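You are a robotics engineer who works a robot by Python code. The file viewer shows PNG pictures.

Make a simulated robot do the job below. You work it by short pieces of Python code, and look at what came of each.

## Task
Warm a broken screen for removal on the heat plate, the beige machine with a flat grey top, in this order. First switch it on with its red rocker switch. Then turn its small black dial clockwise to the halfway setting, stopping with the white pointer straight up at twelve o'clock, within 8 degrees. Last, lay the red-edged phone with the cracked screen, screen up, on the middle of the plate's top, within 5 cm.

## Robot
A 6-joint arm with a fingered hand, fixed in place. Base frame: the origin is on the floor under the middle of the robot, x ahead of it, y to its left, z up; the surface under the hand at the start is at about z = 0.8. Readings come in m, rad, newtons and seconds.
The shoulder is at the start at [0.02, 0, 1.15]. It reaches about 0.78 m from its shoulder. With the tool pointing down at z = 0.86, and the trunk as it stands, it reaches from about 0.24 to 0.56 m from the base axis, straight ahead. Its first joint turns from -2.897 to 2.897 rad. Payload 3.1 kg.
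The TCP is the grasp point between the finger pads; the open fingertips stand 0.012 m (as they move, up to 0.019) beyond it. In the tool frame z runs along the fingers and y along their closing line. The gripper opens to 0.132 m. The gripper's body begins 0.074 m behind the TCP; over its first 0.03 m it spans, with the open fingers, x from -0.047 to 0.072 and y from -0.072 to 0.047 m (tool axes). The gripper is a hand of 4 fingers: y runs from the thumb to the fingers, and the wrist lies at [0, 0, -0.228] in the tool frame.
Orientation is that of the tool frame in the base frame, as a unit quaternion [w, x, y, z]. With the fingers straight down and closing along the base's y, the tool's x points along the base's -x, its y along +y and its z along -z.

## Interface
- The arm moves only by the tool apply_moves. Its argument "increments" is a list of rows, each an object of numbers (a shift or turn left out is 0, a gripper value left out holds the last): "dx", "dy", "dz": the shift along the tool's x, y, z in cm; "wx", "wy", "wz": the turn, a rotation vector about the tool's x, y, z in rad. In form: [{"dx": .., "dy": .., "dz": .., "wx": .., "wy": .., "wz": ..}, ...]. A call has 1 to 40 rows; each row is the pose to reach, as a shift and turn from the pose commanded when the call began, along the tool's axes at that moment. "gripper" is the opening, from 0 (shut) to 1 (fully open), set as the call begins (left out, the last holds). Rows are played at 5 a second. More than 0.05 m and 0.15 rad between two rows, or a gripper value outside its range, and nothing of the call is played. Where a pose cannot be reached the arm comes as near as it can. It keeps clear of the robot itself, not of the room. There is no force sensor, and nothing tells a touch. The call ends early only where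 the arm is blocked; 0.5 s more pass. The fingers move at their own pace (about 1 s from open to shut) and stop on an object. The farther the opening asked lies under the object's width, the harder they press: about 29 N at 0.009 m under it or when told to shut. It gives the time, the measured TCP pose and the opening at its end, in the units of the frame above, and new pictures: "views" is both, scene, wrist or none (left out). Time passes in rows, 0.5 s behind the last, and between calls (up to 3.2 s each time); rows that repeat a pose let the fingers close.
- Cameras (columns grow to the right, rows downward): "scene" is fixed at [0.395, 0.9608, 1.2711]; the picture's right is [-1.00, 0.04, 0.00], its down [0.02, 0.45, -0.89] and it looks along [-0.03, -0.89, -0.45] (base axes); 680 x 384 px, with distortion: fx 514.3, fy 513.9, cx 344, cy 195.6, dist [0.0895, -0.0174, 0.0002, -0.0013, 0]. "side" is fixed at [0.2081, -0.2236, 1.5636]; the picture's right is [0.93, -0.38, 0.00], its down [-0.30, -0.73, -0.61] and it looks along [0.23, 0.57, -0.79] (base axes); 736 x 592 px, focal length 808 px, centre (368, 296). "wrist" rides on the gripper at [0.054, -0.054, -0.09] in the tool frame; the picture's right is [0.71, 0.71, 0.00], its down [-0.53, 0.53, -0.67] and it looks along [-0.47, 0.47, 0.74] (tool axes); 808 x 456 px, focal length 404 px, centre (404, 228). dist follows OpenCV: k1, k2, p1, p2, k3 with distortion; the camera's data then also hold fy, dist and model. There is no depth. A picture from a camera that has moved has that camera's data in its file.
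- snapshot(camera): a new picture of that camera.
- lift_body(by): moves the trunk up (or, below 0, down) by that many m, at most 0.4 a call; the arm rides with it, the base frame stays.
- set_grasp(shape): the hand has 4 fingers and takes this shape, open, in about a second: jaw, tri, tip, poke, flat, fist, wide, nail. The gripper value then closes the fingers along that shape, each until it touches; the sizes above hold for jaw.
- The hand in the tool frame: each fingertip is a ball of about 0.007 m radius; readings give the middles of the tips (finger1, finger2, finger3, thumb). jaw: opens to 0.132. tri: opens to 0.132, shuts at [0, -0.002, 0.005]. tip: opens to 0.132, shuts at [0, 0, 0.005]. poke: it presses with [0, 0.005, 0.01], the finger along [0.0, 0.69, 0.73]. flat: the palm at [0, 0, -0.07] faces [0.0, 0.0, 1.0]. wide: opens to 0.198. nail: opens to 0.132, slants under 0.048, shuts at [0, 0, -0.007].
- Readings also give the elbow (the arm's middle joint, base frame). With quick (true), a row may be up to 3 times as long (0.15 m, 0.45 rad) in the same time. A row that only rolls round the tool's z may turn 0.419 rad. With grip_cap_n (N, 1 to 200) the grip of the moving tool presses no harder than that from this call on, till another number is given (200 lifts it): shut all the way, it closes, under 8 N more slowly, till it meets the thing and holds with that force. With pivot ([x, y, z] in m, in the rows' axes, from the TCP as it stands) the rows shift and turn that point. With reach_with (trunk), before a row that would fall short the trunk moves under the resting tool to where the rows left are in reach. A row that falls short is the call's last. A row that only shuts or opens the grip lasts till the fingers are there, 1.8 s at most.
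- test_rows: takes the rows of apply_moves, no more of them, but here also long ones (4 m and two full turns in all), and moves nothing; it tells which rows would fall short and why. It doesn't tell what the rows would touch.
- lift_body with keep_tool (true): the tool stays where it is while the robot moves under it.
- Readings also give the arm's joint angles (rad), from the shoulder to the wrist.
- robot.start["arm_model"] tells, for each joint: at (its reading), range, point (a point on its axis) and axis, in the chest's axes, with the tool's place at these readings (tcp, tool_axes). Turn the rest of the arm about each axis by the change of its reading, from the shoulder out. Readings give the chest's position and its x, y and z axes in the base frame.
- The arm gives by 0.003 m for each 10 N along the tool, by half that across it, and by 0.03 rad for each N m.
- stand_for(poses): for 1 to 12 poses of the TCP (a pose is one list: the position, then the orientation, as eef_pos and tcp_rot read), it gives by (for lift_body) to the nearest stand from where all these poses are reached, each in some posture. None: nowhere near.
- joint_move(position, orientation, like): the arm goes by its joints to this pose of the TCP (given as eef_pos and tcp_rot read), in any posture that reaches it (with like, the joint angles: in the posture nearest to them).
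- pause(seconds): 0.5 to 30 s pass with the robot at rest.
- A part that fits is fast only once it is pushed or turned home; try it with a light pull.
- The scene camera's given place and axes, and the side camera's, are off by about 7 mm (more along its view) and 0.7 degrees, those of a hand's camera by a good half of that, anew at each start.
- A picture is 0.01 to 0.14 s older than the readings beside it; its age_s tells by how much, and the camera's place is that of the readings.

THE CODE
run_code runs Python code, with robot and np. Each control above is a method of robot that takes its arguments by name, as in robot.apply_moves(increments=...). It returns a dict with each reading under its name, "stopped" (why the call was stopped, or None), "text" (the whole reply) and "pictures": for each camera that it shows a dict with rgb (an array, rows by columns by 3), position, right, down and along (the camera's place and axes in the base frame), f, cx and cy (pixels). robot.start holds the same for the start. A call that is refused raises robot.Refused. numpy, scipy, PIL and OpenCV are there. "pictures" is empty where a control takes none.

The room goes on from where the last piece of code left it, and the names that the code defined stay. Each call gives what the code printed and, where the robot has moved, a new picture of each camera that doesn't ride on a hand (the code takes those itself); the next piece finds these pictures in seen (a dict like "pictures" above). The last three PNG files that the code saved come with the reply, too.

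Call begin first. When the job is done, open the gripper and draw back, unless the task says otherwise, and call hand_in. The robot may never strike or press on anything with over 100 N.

Request:
begin()

```text
The code runs in /workdir/runs/start0.
t: 0.0
eef_pos: [0.1806, 0.4141, 1.0273]
tcp_rot: [0.0, -0.001, 1.0, 0.0]
grip_width: 0.1318
shape: jaw
fingertips: [[0.0721, -0.0001, 0.0054], [0.0007, 0.0716, 0.0054], [-0.0725, -0.0004, 0.0049], [0.0001, -0.0733, 0.0046]]
joint angles: [-1.199, 0.623, 0.0, 1.433, 0.0, 1.086, -0.372]
elbow: [0.0864, 0.1743, 1.3527]
trunk travel left (down, up): [-0.275, 0.111]
chest position: [0.0016, 0.001, 1.1493]
chest axes: [[1.0, -0.0002, -0.0005], [0.0002, 1.0, -0.0019], [0.0005, 0.0019, 1.0]]
at 0 s; pictures: scene, side
```

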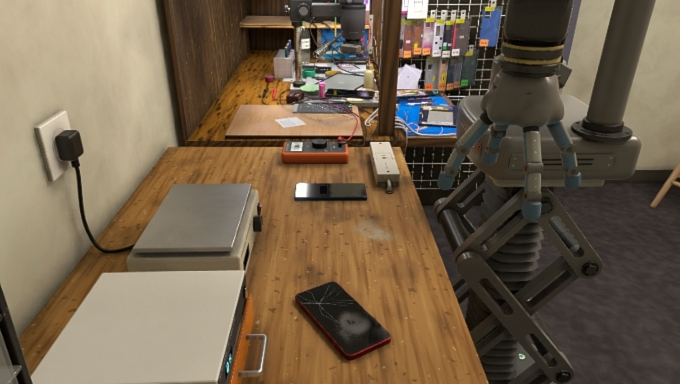

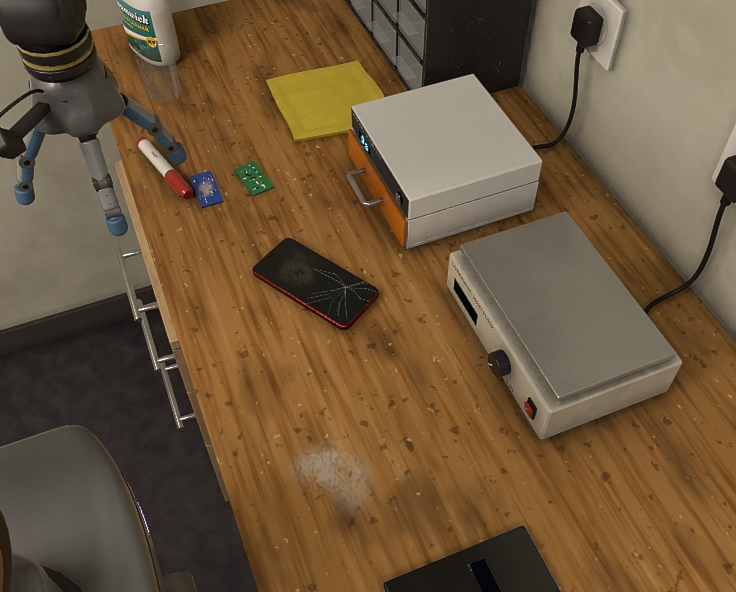

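```python
import json
from PIL import Image
for k,v in robot.start.items():
    if k!='pictures': print(k, v)
for k,p in robot.start['pictures'].items():
    print(k,{a:b for a,b in p.items() if a!='rgb'})
r=robot.snapshot(camera='wrist')
print(r.keys()); 
for k,p in r['pictures'].items():
    print(k,{a:b for a,b in p.items() if a!='rgb'})
    Image.fromarray(p['rgb']).save('w.png')
im=Image.fromarray(robot.start['pictures']['side']['rgb'])
im.crop((430,200,700,450)).resize((1080,1000),Image.BICUBIC).save('a.png')
im=Image.fromarray(robot.start['pictures']['scene']['rgb'])
im.crop((100,160,420,380)).resize((1280,880),Image.BICUBIC).save('b.png')
```

```text
stopped None
text t: 0.0
eef_pos: [0.1806, 0.4141, 1.0273]
tcp_rot: [0.0, -0.001, 1.0, 0.0]
grip_width: 0.1318
shape: jaw
fingertips: [[0.0721, -0.0001, 0.0054], [0.0007, 0.0716, 0.0054], [-0.0725, -0.0004, 0.0049], [0.0001, -0.0733, 0.0046]]
joint angles: [-1.199, 0.623, 0.0, 1.433, 0.0, 1.086, -0.372]
elbow: [0.0864, 0.1743, 1.3527]
trunk travel left (down, up): [-0.275, 0.111]
chest position: [0.0016, 0.001, 1.1493]
chest axes: [[1.0, -0.0002, -0.0005], [0.0002, 1.0, -0.0019], [0.0005, 0.0019, 1.0]]
t 0.0
eef_pos [0.1806, 0.4141, 1.0273]
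tcp_rot [0.0, -0.001, 1.0, 0.0]
grip_width 0.1318
shape jaw
fingertips [[0.0721, -0.0001, 0.0054], [0.0007, 0.0716, 0.0054], [-0.0725, -0.0004, 0.0049], [0.0001, -0.0733, 0.0046]]
joint angles [-1.199, 0.623, 0.0, 1.433, 0.0, 1.086, -0.372]
elbow [0.0864, 0.1743, 1.3527]
trunk travel left (down, up) [-0.275, 0.111]
chest position [0.0016, 0.001, 1.1493]
chest axes [[1.0, -0.0002, -0.0005], [0.0002, 1.0, -0.0019], [0.0005, 0.0019, 1.0]]
arm_model {'at': [-1.19887, 0.62361, 0.0, 1.43204, 0.00017, 1.08507, -0.37176], 'range': [[-2.86234, 2.86234], [-1.46608, 2.05949], [0.0, 0.0], [0.03491, 2.56563], [-2.86234, 2.86234], [-2.00713, 2.00713], [-3.00197, 3.00197]], 'point': [[0.0195, -0.0019, -0.1504], [0.0194, -0.0021, 0.0007], [0.0368, 0.0426, 0.0677], [0.0875, 0.1723, 0.2044], [0.121, 0.2582, 0.194], [0.1801, 0.4099, 0.1086], [0.1802, 0.4101, 0.0386]], 'axis': [[0.0005, 0.0019, -1.0], [-0.9316, 0.3634, 0.0002], [0.0, 0.0, 0.0], [-0.9316, 0.3634, 0.0002], [0.3218, 0.8251, -0.4645], [-0.9316, 0.3635, 0.0004], [0.0006, 0.0026, -1.0]], 'slides': [False, False, False, False, False, False, False], 'tcp': [0.1803, 0.4105, -0.1192], 'tool_axes': [[-1.0, 0.0002, -0.0006], [0.0002, 1.0, 0.0026], [0.0006, 0.0026, -1.0]]}
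scene {'position': array([0.395 , 0.9608, 1.2711]), 'right': array([-0.9994,  0.035 ,  0.    ]), 'down': array([ 0.0158,  0.4493, -0.8933]), 'along': array([-0.0313, -0.8927, -0.4496]), 'f': 514.3, 'cx': 344.0, 'cy': 195.6, 'fy': 513.9, 'dist': array([ 0.0895, -0.0174,  0.0002, -0.0013,  0.    ]), 'model': 'radial', 'age_s': 0.098}
wrist {'position': array([0.1279, 0.3605, 1.1172]), 'right': array([-0.7077,  0.7065, -0.0016]), 'down': array([0.5255, 0.5279, 0.6672]), 'along': array([ 0.4723,  0.4713, -0.7449]), 'f': 404.4, 'cx': 404.0, 'cy': 228.0, 'age_s': 0.018}
side {'position': array([ 0.2081, -0.2236,  1.5636]), 'right': array([ 0.9264, -0.3765,  0.    ]), 'down': array([-0.2973, -0.7316, -0.6135]), 'along': array([ 0.231 ,  0.5684, -0.7897]), 'f': 807.7, 'cx': 368.0, 'cy': 296.0, 'age_s': 0.107}
dict_keys(['stopped', 'text', 'taken', 'pictures'])
wrist {'position': array([0.1279, 0.3605, 1.1172]), 'right': array([-0.7077,  0.7065, -0.0016]), 'down': array([0.5255, 0.5279, 0.6672]), 'along': array([ 0.4723,  0.4713, -0.7449]), 'f': 404.4, 'cx': 404.0, 'cy': 228.0, 'age_s': 0.018}
at 0 s; pictures: w.png, a.png, b.png
```

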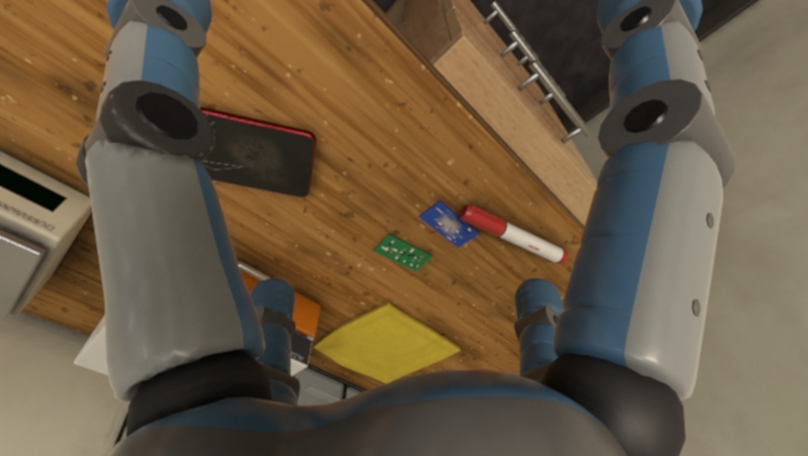

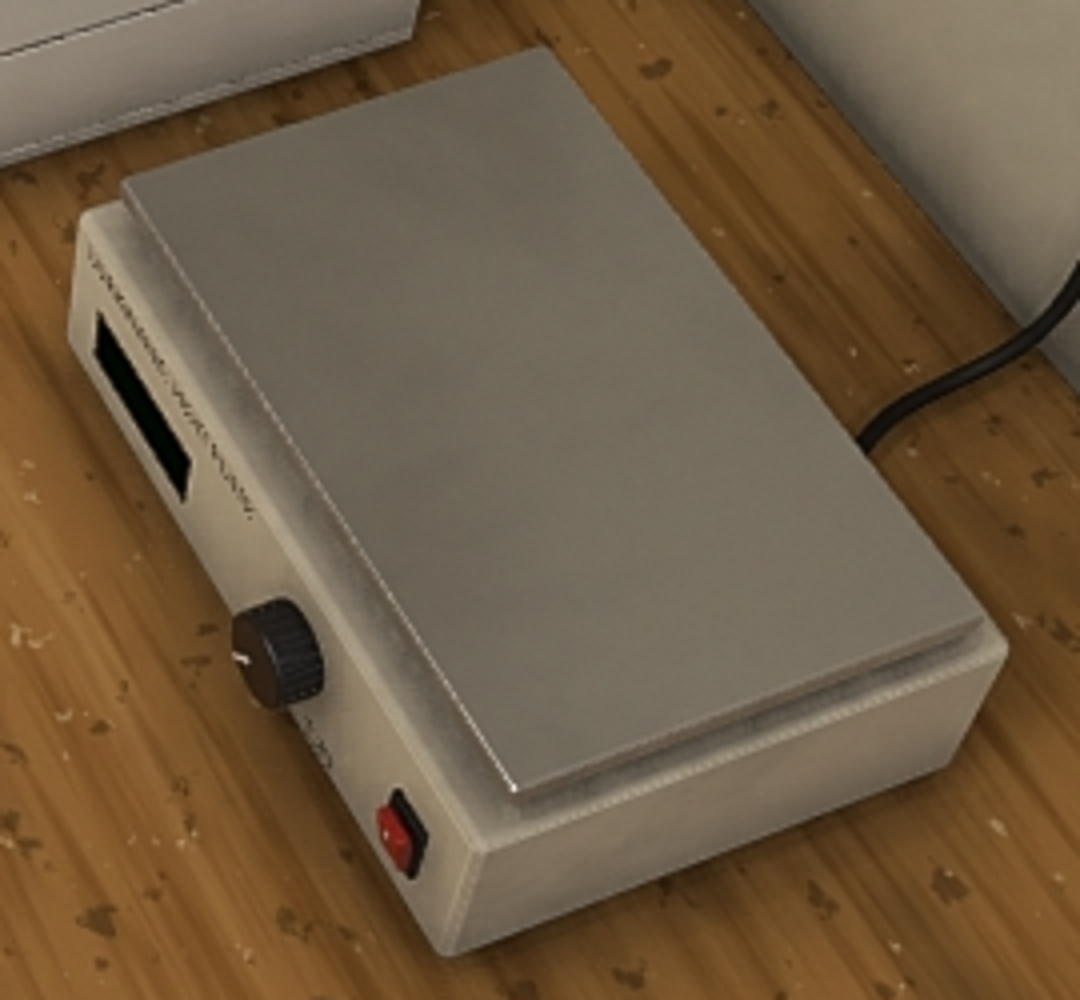

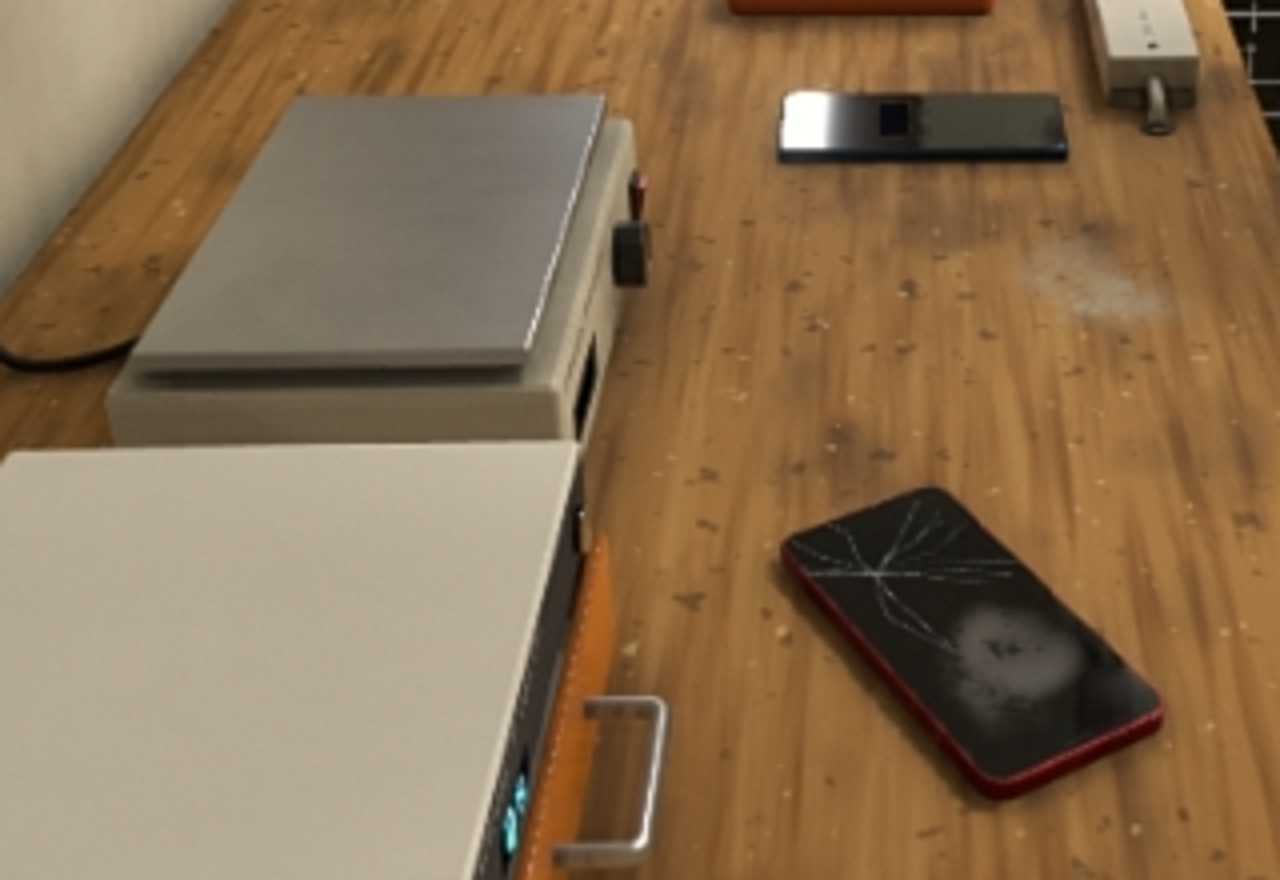

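```python
import cv2
from scipy.spatial.transform import Rotation as Rot
np.set_printoptions(precision=4,suppress=True)
def ray(p,u,v):
    if 'dist' in p:
        K=np.array([[p['f'],0,p['cx']],[0,p.get('fy',p['f']),p['cy']],[0,0,1]])
        x,y=cv2.undistortPoints(np.array([[[u,v]]],float),K,np.array(p['dist']))[0,0]
    else:
        x,y=(u-p['cx'])/p['f'],(v-p['cy'])/p['f']
    d=p['along']+x*p['right']+y*p['down']
    return np.array(p['position']),d/np.linalg.norm(d)
def proj(p,X):
    d=np.array(X)-p['position']; z=d@p['along']; x=d@p['right']/z; y=d@p['down']/z
    if 'dist' in p:
        k1,k2,p1,p2,k3=p['dist']; r2=x*x+y*y; s=1+k1*r2+k2*r2*r2+k3*r2**3
        x,y=x*s+2*p1*x*y+p2*(r2+2*x*x), y*s+p1*(r2+2*y*y)+2*p2*x*y
    return np.array([p['cx']+p['f']*x,p['cy']+p.get('fy',p['f'])*y])
def tri(*obs):
    A=np.zeros((3,3));b=np.zeros(3);rs=[]
    for p,u,v in obs:
        o,d=ray(p,u,v);M=np.eye(3)-np.outer(d,d);A+=M;b+=M@o;rs.append((o,M))
    X=np.linalg.solve(A,b)
    return X,[round(float(np.linalg.norm(M@(X-o))),4) for o,M in rs]
def onplane(p,u,v,P0,n=(0,0,1)):
    o,d=ray(p,u,v);n=np.array(n,float)
    if np.isscalar(P0): P0=np.array([0,0,P0])
    return o+d*((np.array(P0)-o)@n)/(d@n)
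S0=robot.start['pictures']['side'];C0=robot.start['pictures']['scene'];W0=robot.start['pictures']['wrist']
def s(u,v): return (S0,430+u/4-.375,200+v/4-.375)
def c(u,v): return (C0,100+u/4-.375,160+v/4-.375)
for n,a,b in [('FL',(122,183),(528,350)),('BL',(545,47),(135,352)),('BR',(985,618),(297,97)),('FR',(514,790),(605,96)),('dial',(258,660),(645,255)),('sw',(390,835),(645,195)),('bodyFR',(482,848),(630,122)),('bodyFL',(82,213),(557,392))]:
    print(n,*tri(s(*a),c(*b)))
im=Image.fromarray(S0['rgb']); im.crop((240,220,400,340)).resize((1280,960),Image.BICUBIC).save('a.png')
```

```text
FL [0.5387 0.3098 0.8618] [0.0012, 0.0012]
BL [0.6781 0.3087 0.8644] [0.0012, 0.0012]
BR [0.6785 0.0887 0.8627] [0.0021, 0.0021]
FR [0.5392 0.0905 0.8617] [0.0022, 0.0022]
dial [0.5148 0.1704 0.8218] [0.0019, 0.0019]
sw [0.522  0.1098 0.8196] [0.0023, 0.0023]
bodyFR [0.53   0.0858 0.846 ] [0.0027, 0.0027]
bodyFL [0.5292 0.315  0.8467] [0.0017, 0.0017]
at 0 s; pictures: a.png
```

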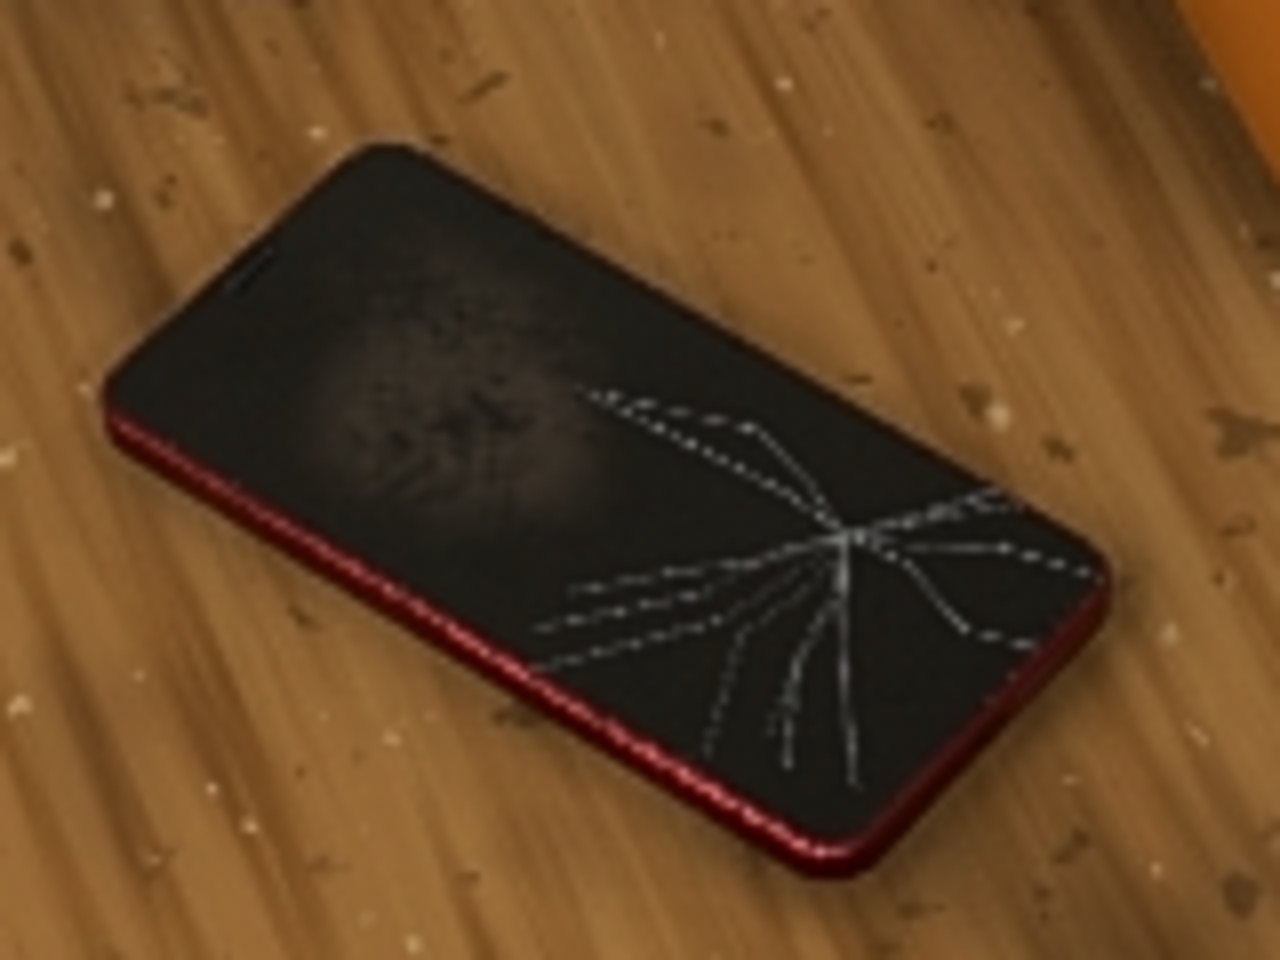

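```python
def s2(u,v): return (S0,240+u/8-.44,220+v/8-.44)
for n,a,b in [('A',(385,128),(995,790)),('B',(85,395),(1172,708)),('C',(835,870),(935,480)),('D',(1130,568),(775,545)),('crack',(845,537),(877,574))]:
    print(n,*tri(s2(*a),c(*b)))
print(onplane(*s(445,955),0.79),onplane(*s(445,955),0.78),onplane(*s(445,955),0.80))
for uv in [(120,160),(230,500),(260,590),(520,527),(385,585)]:
    print(uv,onplane(S0,*uv,0.79))
```

```text
A [0.3738 0.4634 0.7902] [0.0019, 0.0019]
B [0.3128 0.4282 0.7901] [0.0018, 0.0018]
C [0.3891 0.2988 0.7908] [0.0007, 0.0007]
D [0.4504 0.3352 0.7897] [0.0016, 0.0016]
crack [0.412  0.356  0.7914] [0.0015, 0.0015]
[0.5328 0.0856 0.79  ] [0.537  0.0896 0.78  ] [0.5286 0.0816 0.8   ]
(120, 160) [0.2043 0.6861 0.79  ]
(230, 500) [0.2062 0.1432 0.79  ]
(260, 590) [0.2073 0.0455 0.79  ]
(520, 527) [0.4648 0.0075 0.79  ]
(385, 585) [0.3186 0.0054 0.79  ]
at 0 s; pictures: none, as the robot has not moved
```

```python
from scipy.spatial.transform import Slerp
def q2R(q): return Rot.from_quat([q[1],q[2],q[3],q[0]]).as_matrix()
def R2q(R):
    x,y,z,w=Rot.from_matrix(R).as_quat(); return [float(w),float(x),float(y),float(z)]
def Rv(ax,deg): 
    ax=np.array(ax,float); return Rot.from_rotvec(ax/np.linalg.norm(ax)*np.radians(deg)).as_matrix()
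RD=np.diag([-1.,1,-1])
st={'p':np.array(robot.start['eef_pos']),'R':q2R(robot.start['tcp_rot']),'last':robot.start}
def rows_for(poses):
    out=[]
    for p,R in poses:
        d=st['R'].T@(np.array(p)-st['p'])*100; w=Rot.from_matrix(st['R'].T@R).as_rotvec()
        out.append(dict(dx=float(d[0]),dy=float(d[1]),dz=float(d[2]),wx=float(w[0]),wy=float(w[1]),wz=float(w[2])))
    return out
def interp(p0,R0,p1,R1,step=0.02,astep=0.08):
    p0=np.array(p0);p1=np.array(p1)
    w=Rot.from_matrix(R0.T@R1).as_rotvec()
    n=max(1,int(np.ceil(max(np.linalg.norm(p1-p0)/step,np.linalg.norm(w)/astep))))
    return [(p0+(p1-p0)*i/n,R0@Rot.from_rotvec(w*i/n).as_matrix()) for i in range(1,n+1)]
def rep(r):
    st['last']=r
    p=np.array(r['eef_pos']);R=q2R(r['tcp_rot'])
    print('t',r['t'],'pos',p,'err mm',((p-st['p'])*1000).round(1),'rot err deg',np.degrees(Rot.from_matrix(R@st['R'].T).as_rotvec()).round(1),'grip',r['grip_width'],'stop',r['stopped'])
def play(poses,g=None,**kw):
    for i in range(0,len(poses),40):
        ch=poses[i:i+40]; rows=rows_for(ch)
        a=dict(increments=rows,**kw)
        if g is not None: a['gripper']=float(g)
        r=robot.apply_moves(**a)
        st['p'],st['R']=np.array(ch[-1][0]),ch[-1][1]
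        rep(r)
        if r['stopped']:
            print(r['text']); st['p']=np.array(r['eef_pos']);st['R']=q2R(r['tcp_rot']); break
    return r
def go(p=None,R=None,g=None,step=0.02,astep=0.08,hold=0,**kw):
    p=st['p'] if p is None else np.array(p,float); R=st['R'] if R is None else R
    return play(interp(st['p'],st['R'],p,R,step,astep)+[(p,R)]*hold,g,**kw)
def test(poses):
    r=robot.test_rows(increments=rows_for(poses)); print(r['text']); return r
def snap(cam,name=None):
    p=robot.snapshot(camera=cam)['pictures'][cam]
    if name: Image.fromarray(p['rgb']).save(name)
    return p
def crop(p,box,k,name=None):
    im=Image.fromarray(p['rgb']).crop(box).resize((int((box[2]-box[0])*k),int((box[3]-box[1])*k)),Image.BICUBIC)
    if name: im.save(name)
    return im
R1=Rv([0,0,1],-45)@RD
print('cam dir',R1@np.array([-.47,.47,.74]))
test([([0.36,0.17,1.0],R1)])
```

```text
cam dir [ 0.6647 -0.     -0.74  ]
every row is in reach
fingertips at the last pose, as now bent (base frame): [[0.309, 0.22, 0.997], [0.411, 0.219, 0.997], [0.41, 0.118, 0.997], [0.308, 0.117, 0.997]]
at 0 s; pictures: scene, side
```

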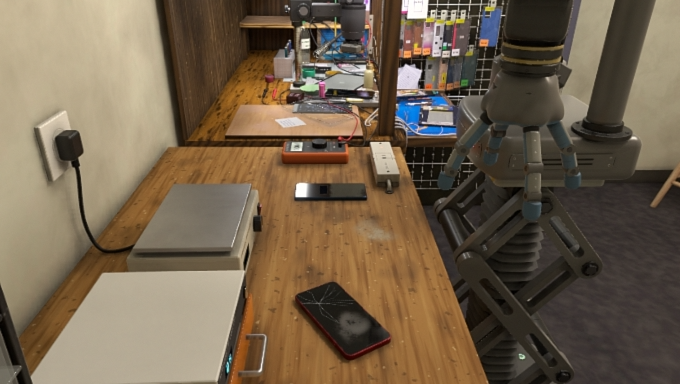

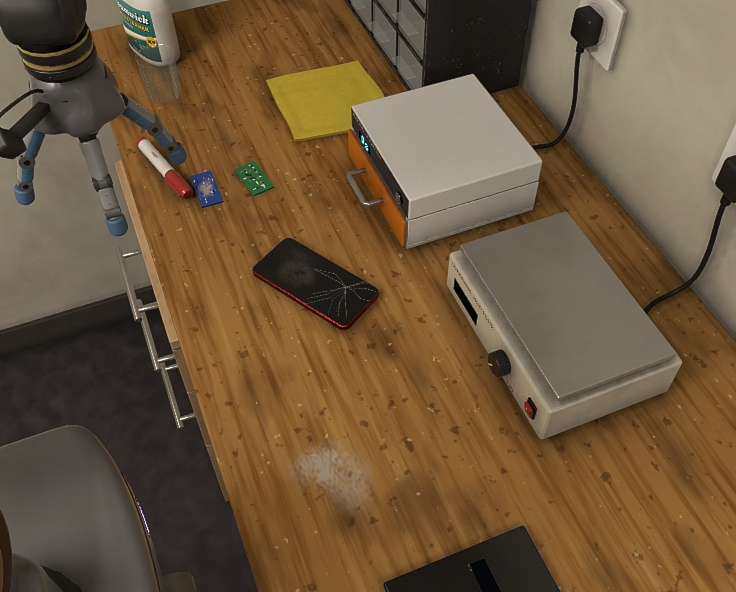

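```python
r=go([0.38,0.17,0.97],R1)
print(r['text'])
W1=snap('wrist','w.png')
```

```text
t 4.0 pos [0.3815 0.1698 0.9694] err mm [ 1.5 -0.2 -0.6] rot err deg [ 0.1 -0.1 -0. ] grip 0.1318 stop None
t: 4.0
eef_pos: [0.3815, 0.1698, 0.9694]
tcp_rot: [0.001, 0.383, 0.924, 0.001]
grip_width: 0.1318
shape: jaw
fingertips: [[0.0721, -0.0001, 0.0054], [0.0007, 0.0716, 0.0054], [-0.0725, -0.0004, 0.0049], [0.0001, -0.0733, 0.0046]]
joint angles: [-0.438, 0.578, 0.0, 1.758, 0.003, 0.803, -0.347]
elbow: [0.1804, 0.0768, 1.3594]
joints allow a turn about the tool's z of: [3.316, -2.618]
trunk travel left (down, up): [-0.275, 0.111]
chest position: [0.0012, 0.002, 1.1483]
chest axes: [[1.0, 0.0, -0.001], [0.0, 1.0, -0.0013], [0.001, 0.0013, 1.0]]
at 4 s; pictures: scene, side, w.png
```

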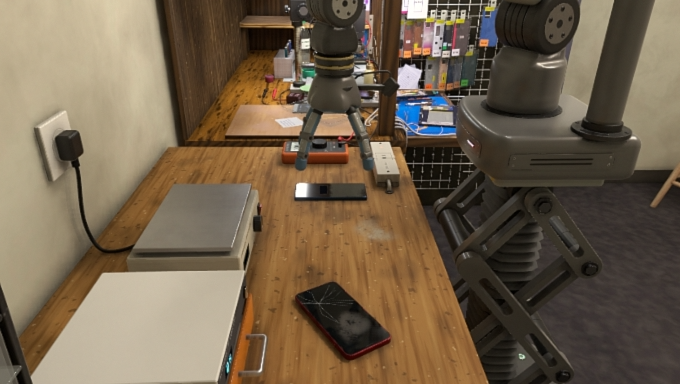

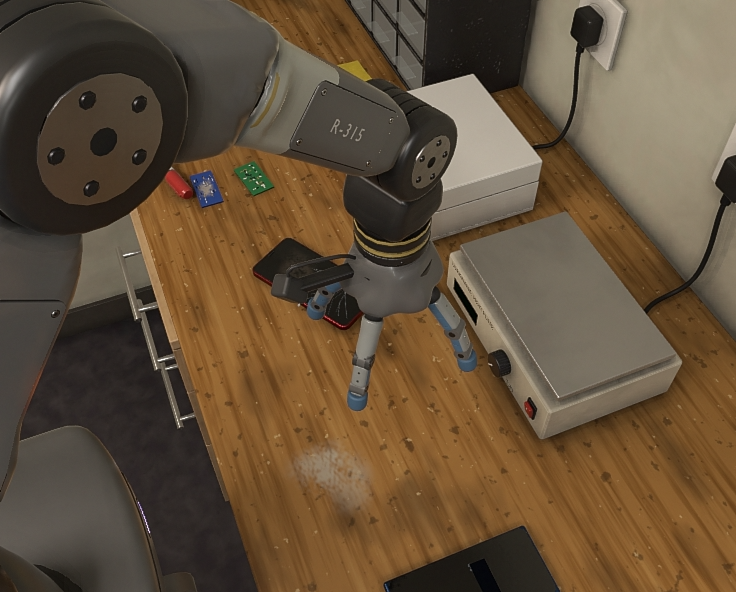

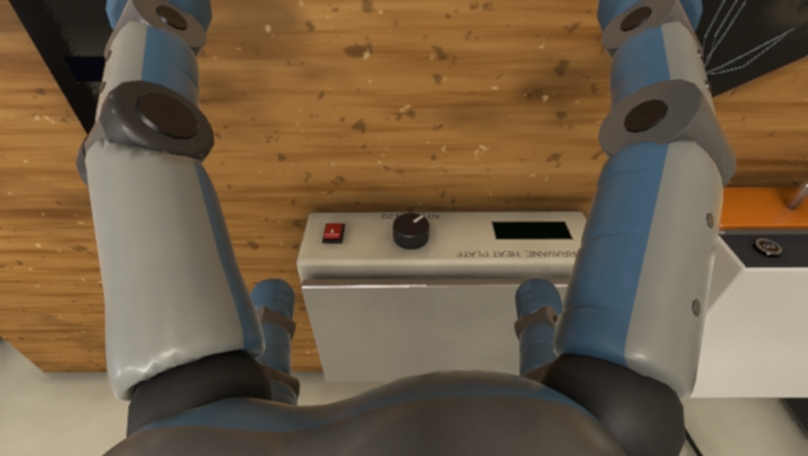

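```python
r=go([0.42,0.15,0.87],R1)
W2=snap('wrist','w.png')
crop(W2,(250,200,530,350),4).rotate(180).save('a.png')
```

```text
t 6.3 pos [0.4204 0.1491 0.8716] err mm [ 0.4 -0.9  1.6] rot err deg [ 0.1 -0.1 -0. ] grip 0.1318 stop None
at 6 s; pictures: scene, side, w.png, a.png
```

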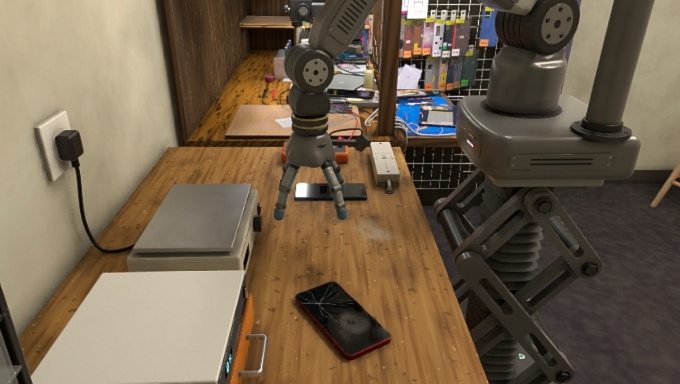

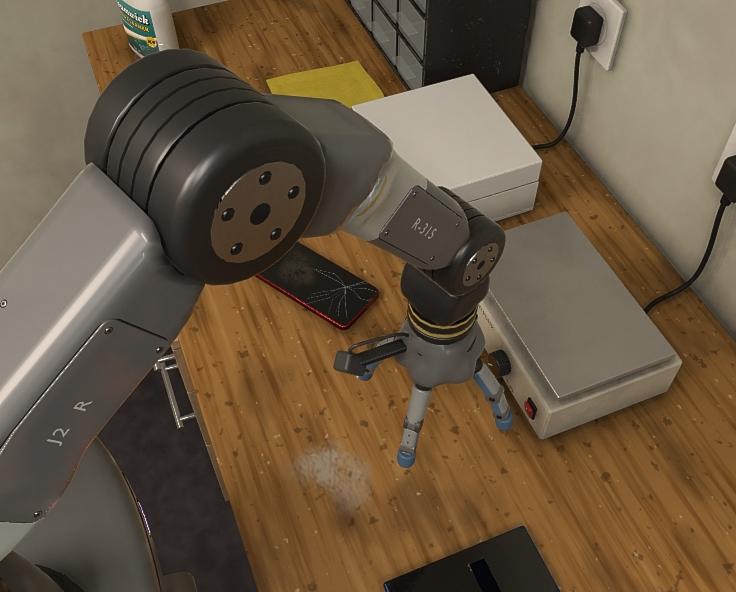

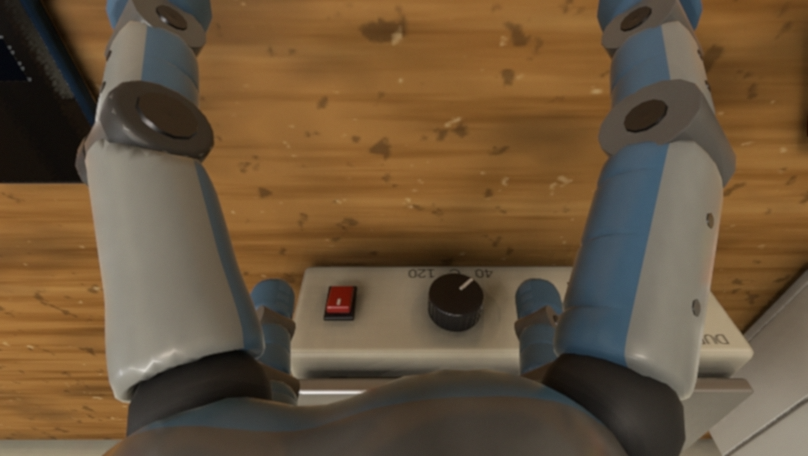

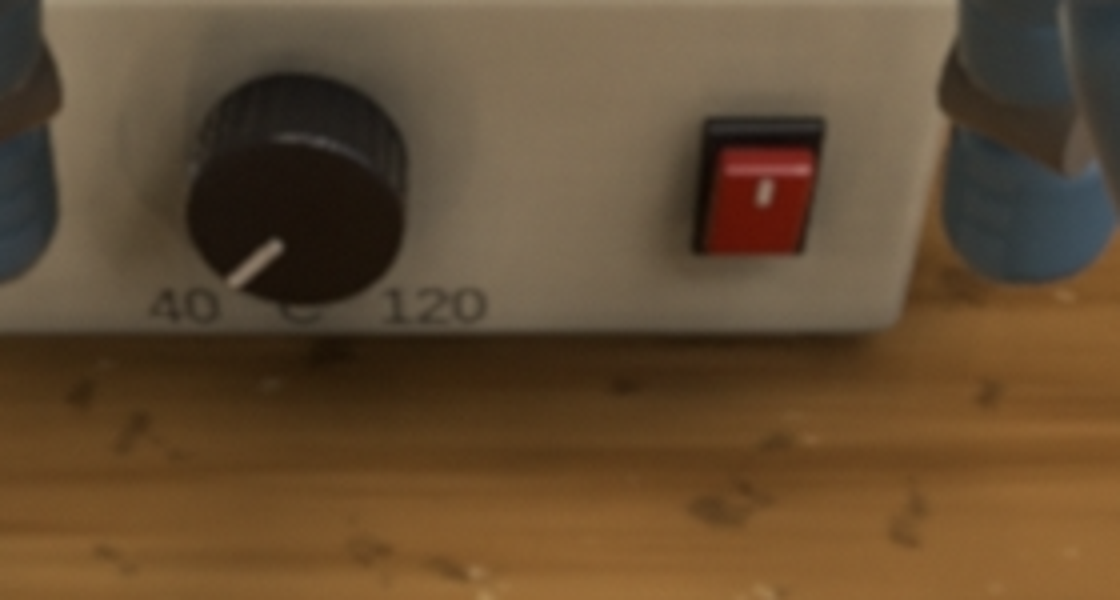

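```python
r=go([0.45,0.11,0.85],R1,hold=1)
W3=snap('wrist')
r=go([0.45,0.17,0.85],R1,hold=1)
W4=snap('wrist')
crop(W3,(280,200,600,370),4,'a.png');crop(W4,(240,200,560,370),4,'b.png');crop(W1,(280,180,600,350),4,'c.png')
```

```text
t 7.3 pos [0.4494 0.1056 0.8521] err mm [-0.6 -4.4  2.1] rot err deg [ 0.1 -0.  -0. ] grip 0.1318 stop None
t 8.6 pos [0.4494 0.1692 0.8511] err mm [-0.6 -0.8  1.1] rot err deg [-0.  -0.1 -0. ] grip 0.1318 stop None
at 9 s; pictures: scene, side, a.png, b.png, c.png
```

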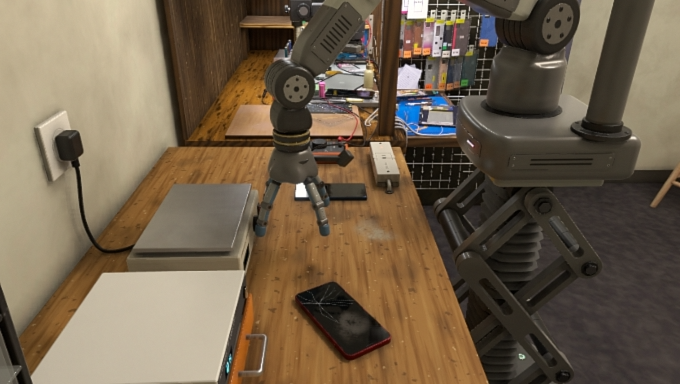

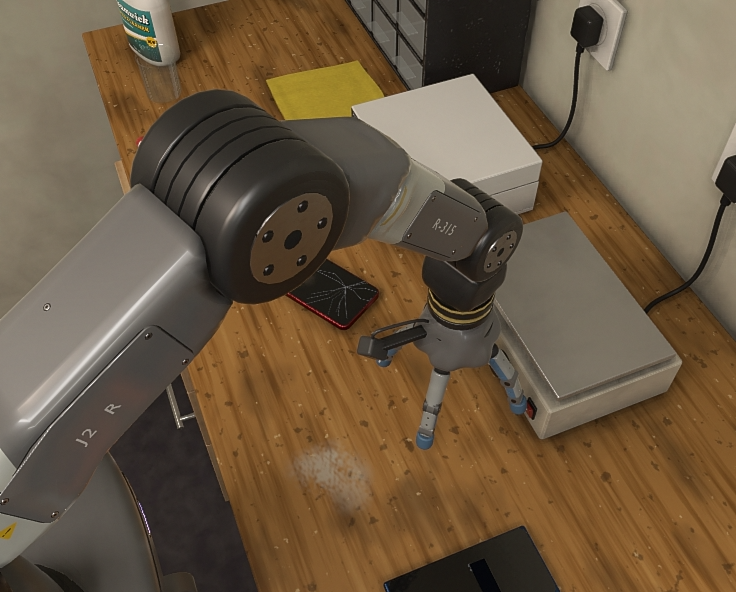

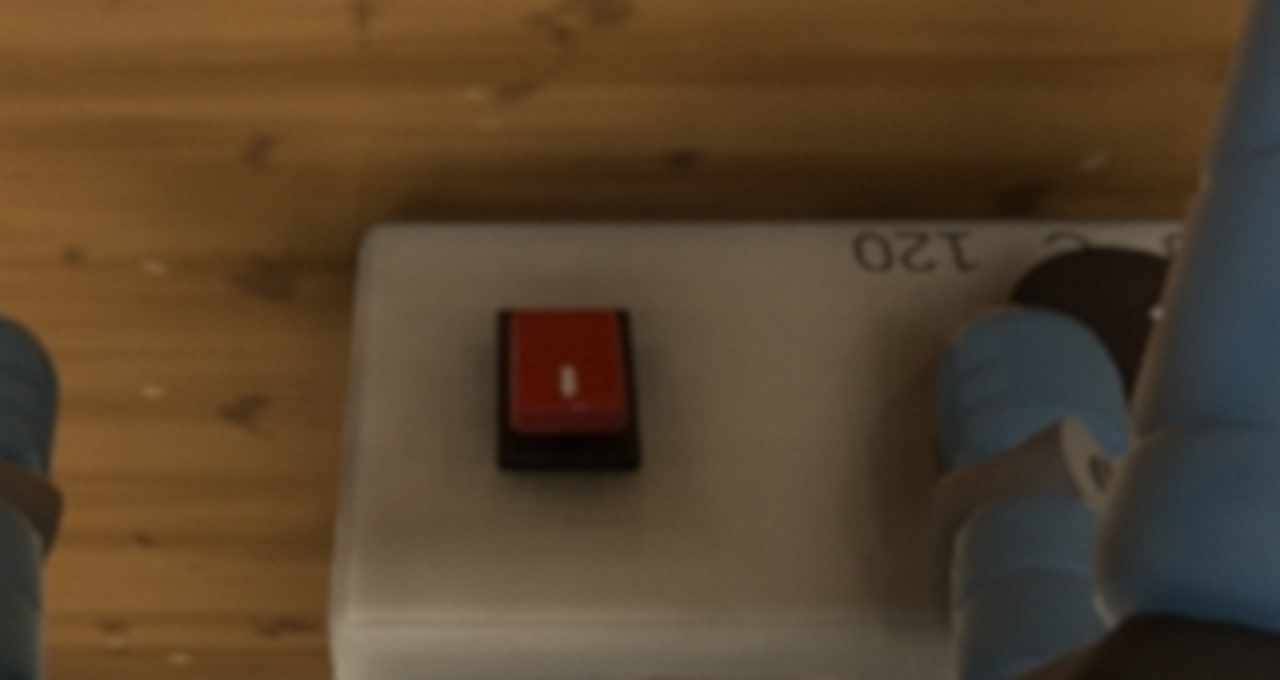

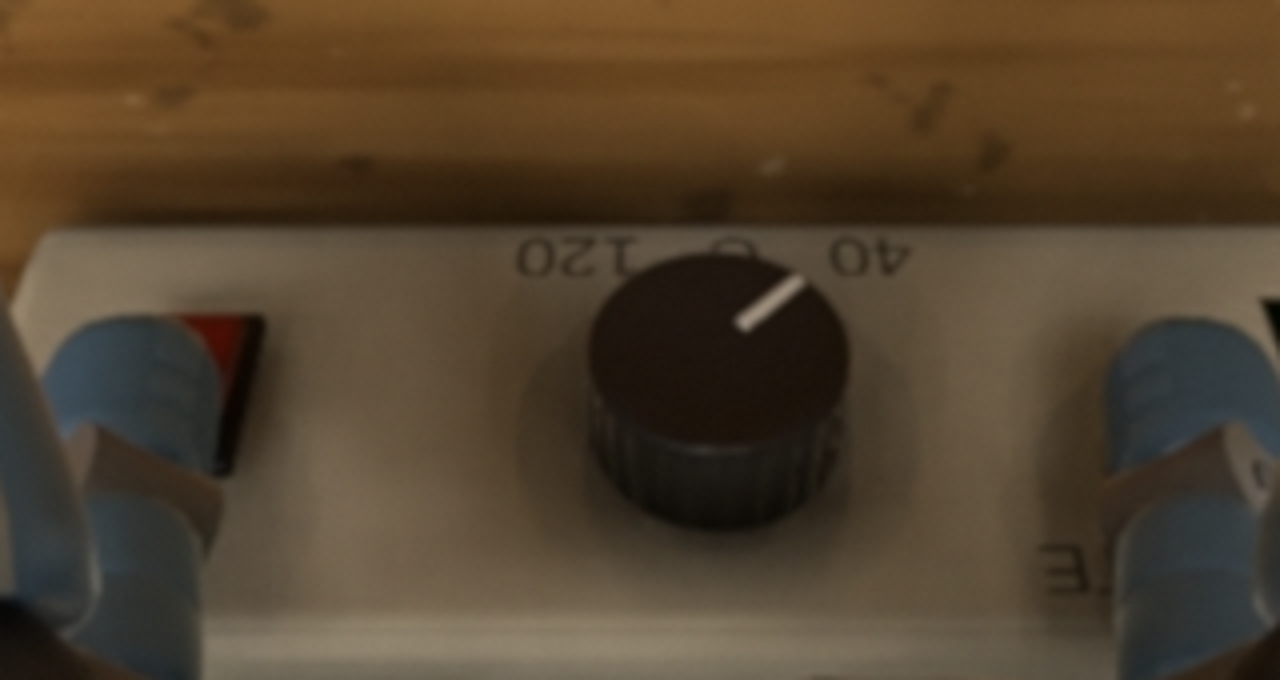

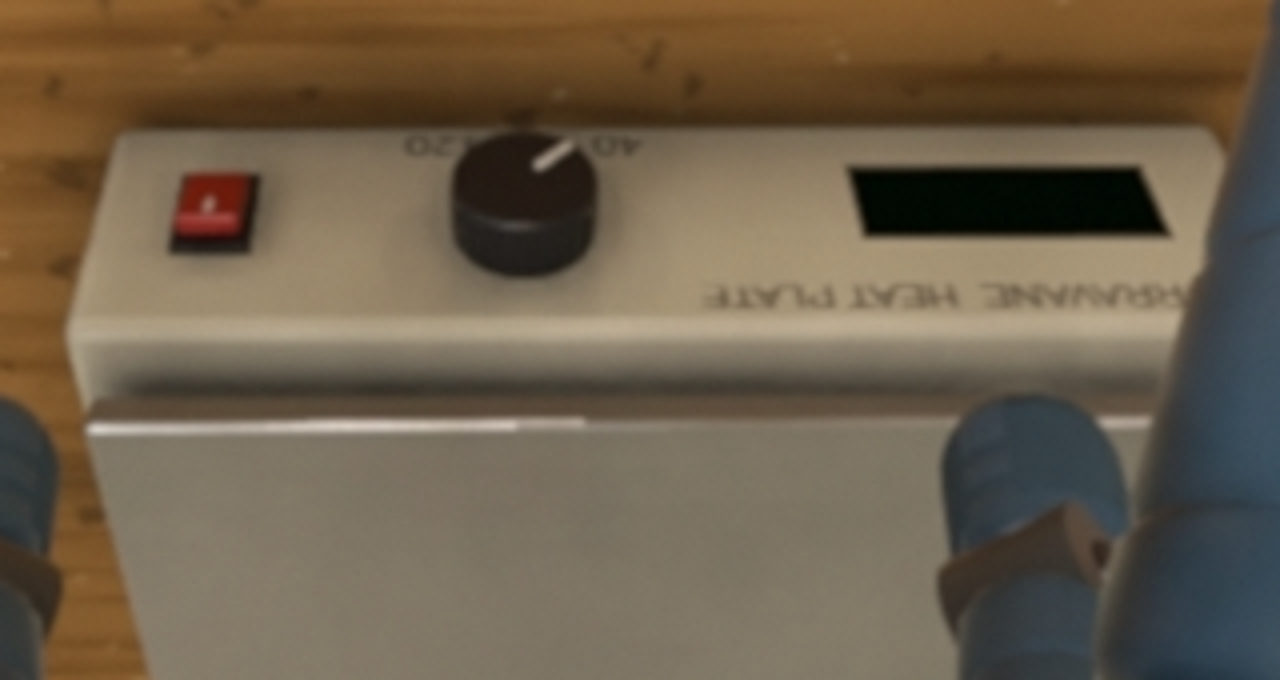

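```python
r=go([0.38,0.17,0.92],R1,hold=1)
def cp(p,x0,y0,k=4): return lambda u,v:(p,x0+(u+.5)/k-.5,y0+(v+.5)/k-.5)
w3=cp(W3,280,200);w4=cp(W4,240,200);w1=cp(W1,280,180)
w2=lambda u,v: cp(W2,250,200)(1119-u,599-v)
print('I',*tri(w3(569,381),w1(208,205),w2(765,192)))
print('I+side',*tri(w3(569,381),w1(208,205),w2(765,192),s(386,834)))
print('ptr in',*tri(w4(740,326),w1(537,168),w2(281,243)))
print('ptr out',*tri(w4(802,279),w1(572,144),w2(231,285)))
print('dial c',*tri(w4(720,351),w1(525,179),w2(296,220)))
print('120 0',*tri(w4(535,257),w3(873,252),w1(416,147),w2(470,305)))
print('40 0',*tri(w4(850,257),w1(603,147),w2(203,305)))
print('FR top',*tri(w1(88,430),s(514,790),c(605,96)))
print('table spot',*tri(w4(355,163),w3(680,160),w1(308,93),w2(623,386)))
print('table spot2',*tri(w4(170,97),w3(515,91),w2(780,441)))
print('finger2 proj',proj(W4,np.array([0.4494,0.1692,0.8511])+R1@np.array([0.0007,0.0716,0.0054])), w4(1195,400)[1:])
print('finger3 proj',proj(W4,np.array([0.4494,0.1692,0.8511])+R1@np.array([-0.0725,-0.0004,0.0049])), w4(135,400)[1:])
```

```text
t 10.2 pos [0.38   0.1691 0.9215] err mm [ 0.  -0.9  1.5] rot err deg [-0.  -0.1 -0. ] grip 0.1318 stop None
I [0.5121 0.1146 0.8325] [0.0001, 0.0004, 0.0003]
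I+side [0.5234 0.1124 0.8221] [0.0032, 0.0015, 0.0012, 0.0025]
ptr in [0.5078 0.1776 0.8272] [0.001, 0.0006, 0.0006]
ptr out [0.5064 0.1845 0.8216] [0.001, 0.0007, 0.0004]
dial c [0.5068 0.1752 0.8316] [0.0011, 0.0006, 0.0007]
120 0 [0.5209 0.1535 0.8051] [0.001, 0.0002, 0.0009, 0.0003]
40 0 [0.5207 0.1921 0.8053] [0.0013, 0.001, 0.0004]
FR top [0.5397 0.0914 0.8626] [0.0019, 0.0018, 0.003]
table spot [0.5168 0.1304 0.7926] [0.0007, 0.0002, 0.0008, 0.0005]
table spot2 [0.5056 0.1091 0.7922] [0.0005, 0.0001, 0.0006]
finger2 proj [535.8738 304.9658] (538.375, 299.625)
finger3 proj [269.2078 307.4103] (273.375, 299.625)
at 10 s; pictures: scene, side
```

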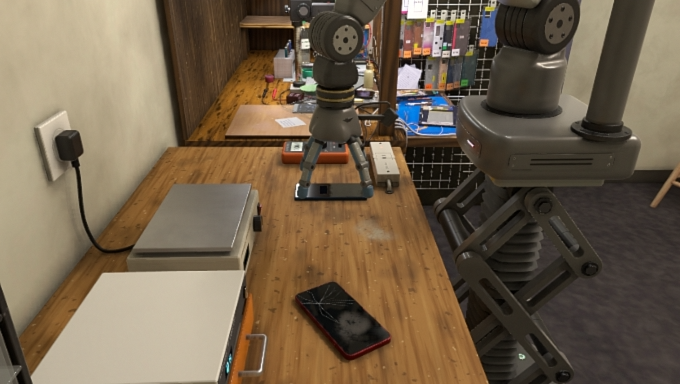

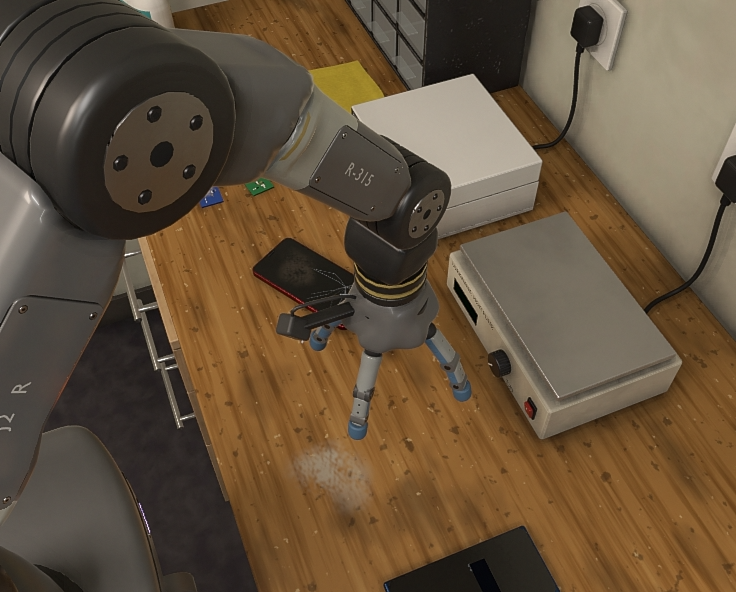

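```python
r=go([0.36,0.36,0.98],RD,hold=1)
ims=[];wims=[]
def grab(lbl):
    p=snap('scene'); u,v=proj(p,st['p']+[0,0,0.05])
    ims.append(crop(p,(int(u-90),int(v-80),int(u+90),int(v+80)),2.2))
    wims.append(Image.fromarray(snap('wrist')['rgb']).resize((404,228)))
    print(lbl,st['last']['grip_width'],st['last']['fingertips'])
for sh in ['tip','nail','tri','poke']:
    st['last']=robot.set_grasp(shape=sh); grab(sh+' open')
    go(g=0.3,hold=4); grab(sh+' .3')
    go(g=0.0,hold=3); grab(sh+' 0')
def sheet(ims,nc,name):
    w,h=ims[0].size; S=Image.new('RGB',(w*nc,h*((len(ims)+nc-1)//nc)))
    for i,m in enumerate(ims): S.paste(m,((i%nc)*w,(i//nc)*h))
    S.save(name)
sheet(ims,3,'a.png');sheet(wims,3,'b.png')
```

```text
t 12.8 pos [0.3589 0.3591 0.9819] err mm [-1.1 -0.9  1.9] rot err deg [-0.5  0.3 -0.2] grip 0.1318 stop None
tip open 0.1319 [[0.0951, 0.0006, -0.0083], [-0.0005, 0.0722, 0.0058], [-0.0952, 0.0005, -0.0083], [0.0001, -0.0733, 0.0046]]
t 16.6 pos [0.359  0.3586 0.9819] err mm [-1.  -1.4  1.9] rot err deg [-0.2  0.2 -0.5] grip 0.0409 stop None
tip .3 0.0409 [[0.0964, -0.0002, -0.0086], [-0.0003, 0.0266, 0.0049], [-0.0919, -0.0005, -0.0059], [-0.0004, -0.0262, 0.0053]]
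t 19.5 pos [0.359  0.3586 0.9819] err mm [-1.  -1.4  1.9] rot err deg [-0.2  0.2 -0.5] grip 0.0002 stop None
tip 0 0.0002 [[0.0839, 0.0001, 0.0007], [0.0003, 0.0041, 0.0053], [-0.0832, 0.0003, 0.0007], [-0.0004, -0.0027, 0.0034]]
nail open 0.125 [[0.0949, 0.0001, -0.0088], [-0.0005, 0.0674, 0.0076], [-0.0945, 0.0001, -0.0084], [0.0004, -0.0659, 0.0076]]
t 23.6 pos [0.359  0.3586 0.9819] err mm [-1.  -1.4  1.9] rot err deg [-0.2  0.2 -0.5] grip 0.0388 stop None
nail .3 0.0388 [[0.0955, -0.0003, -0.0103], [-0.0001, 0.0251, -0.0069], [-0.0945, 0.0001, -0.0084], [0.0006, -0.0268, -0.0065]]
t 26.2 pos [0.359  0.3586 0.9819] err mm [-1.  -1.4  1.9] rot err deg [-0.2  0.2 -0.5] grip 0.0 stop None
nail 0 0.0 [[0.0835, -0.0003, 0.0006], [-0.0004, 0.0027, -0.007], [-0.083, 0.0007, 0.0009], [-0.0001, -0.0035, -0.0082]]
tri open 0.1293 [[0.0744, 0.0002, 0.0049], [0.0003, 0.0672, 0.0073], [-0.0726, 0.0002, 0.0051], [-0.0004, -0.0694, 0.0071]]
t 29.9 pos [0.359  0.3586 0.9819] err mm [-1.  -1.4  1.9] rot err deg [-0.2  0.2 -0.5] grip 0.0388 stop None
tri .3 0.0388 [[0.0256, -0.0003, 0.0054], [0.0008, 0.0262, 0.004], [-0.0272, 0.0002, 0.0057], [-0.0001, -0.0257, 0.0052]]
t 32.1 pos [0.359  0.3586 0.9819] err mm [-1.  -1.4  1.9] rot err deg [-0.2  0.2 -0.5] grip 0.0 stop None
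tri 0 0.0 [[0.0042, -0.0004, 0.0051], [0.0, 0.0056, 0.0049], [-0.0042, 0.0, 0.0064], [0.0001, -0.0055, 0.005]]
poke open 0.0 [[0.0177, -0.0003, -0.0257], [-0.0006, 0.0168, -0.0263], [-0.0181, -0.0002, -0.0255], [0.0, 0.0032, 0.0039]]
t 39.8 pos [0.359  0.3586 0.9819] err mm [-1.  -1.4  1.9] rot err deg [-0.2  0.2 -0.5] grip 0.0 stop None
poke .3 0.0 [[0.019, 0.0005, -0.027], [-0.0004, 0.0182, -0.0261], [-0.0187, -0.0001, -0.0268], [-0.0001, -0.0007, 0.0045]]
t 40.8 pos [0.359  0.3586 0.9819] err mm [-1.  -1.4  1.9] rot err deg [-0.2  0.2 -0.5] grip 0.0 stop None
poke 0 0.0 [[0.019, 0.0005, -0.027], [-0.0004, 0.0182, -0.0261], [-0.0187, -0.0001, -0.0268], [-0.0001, -0.0007, 0.0045]]
at 41 s; pictures: scene, side, a.png, b.png
```

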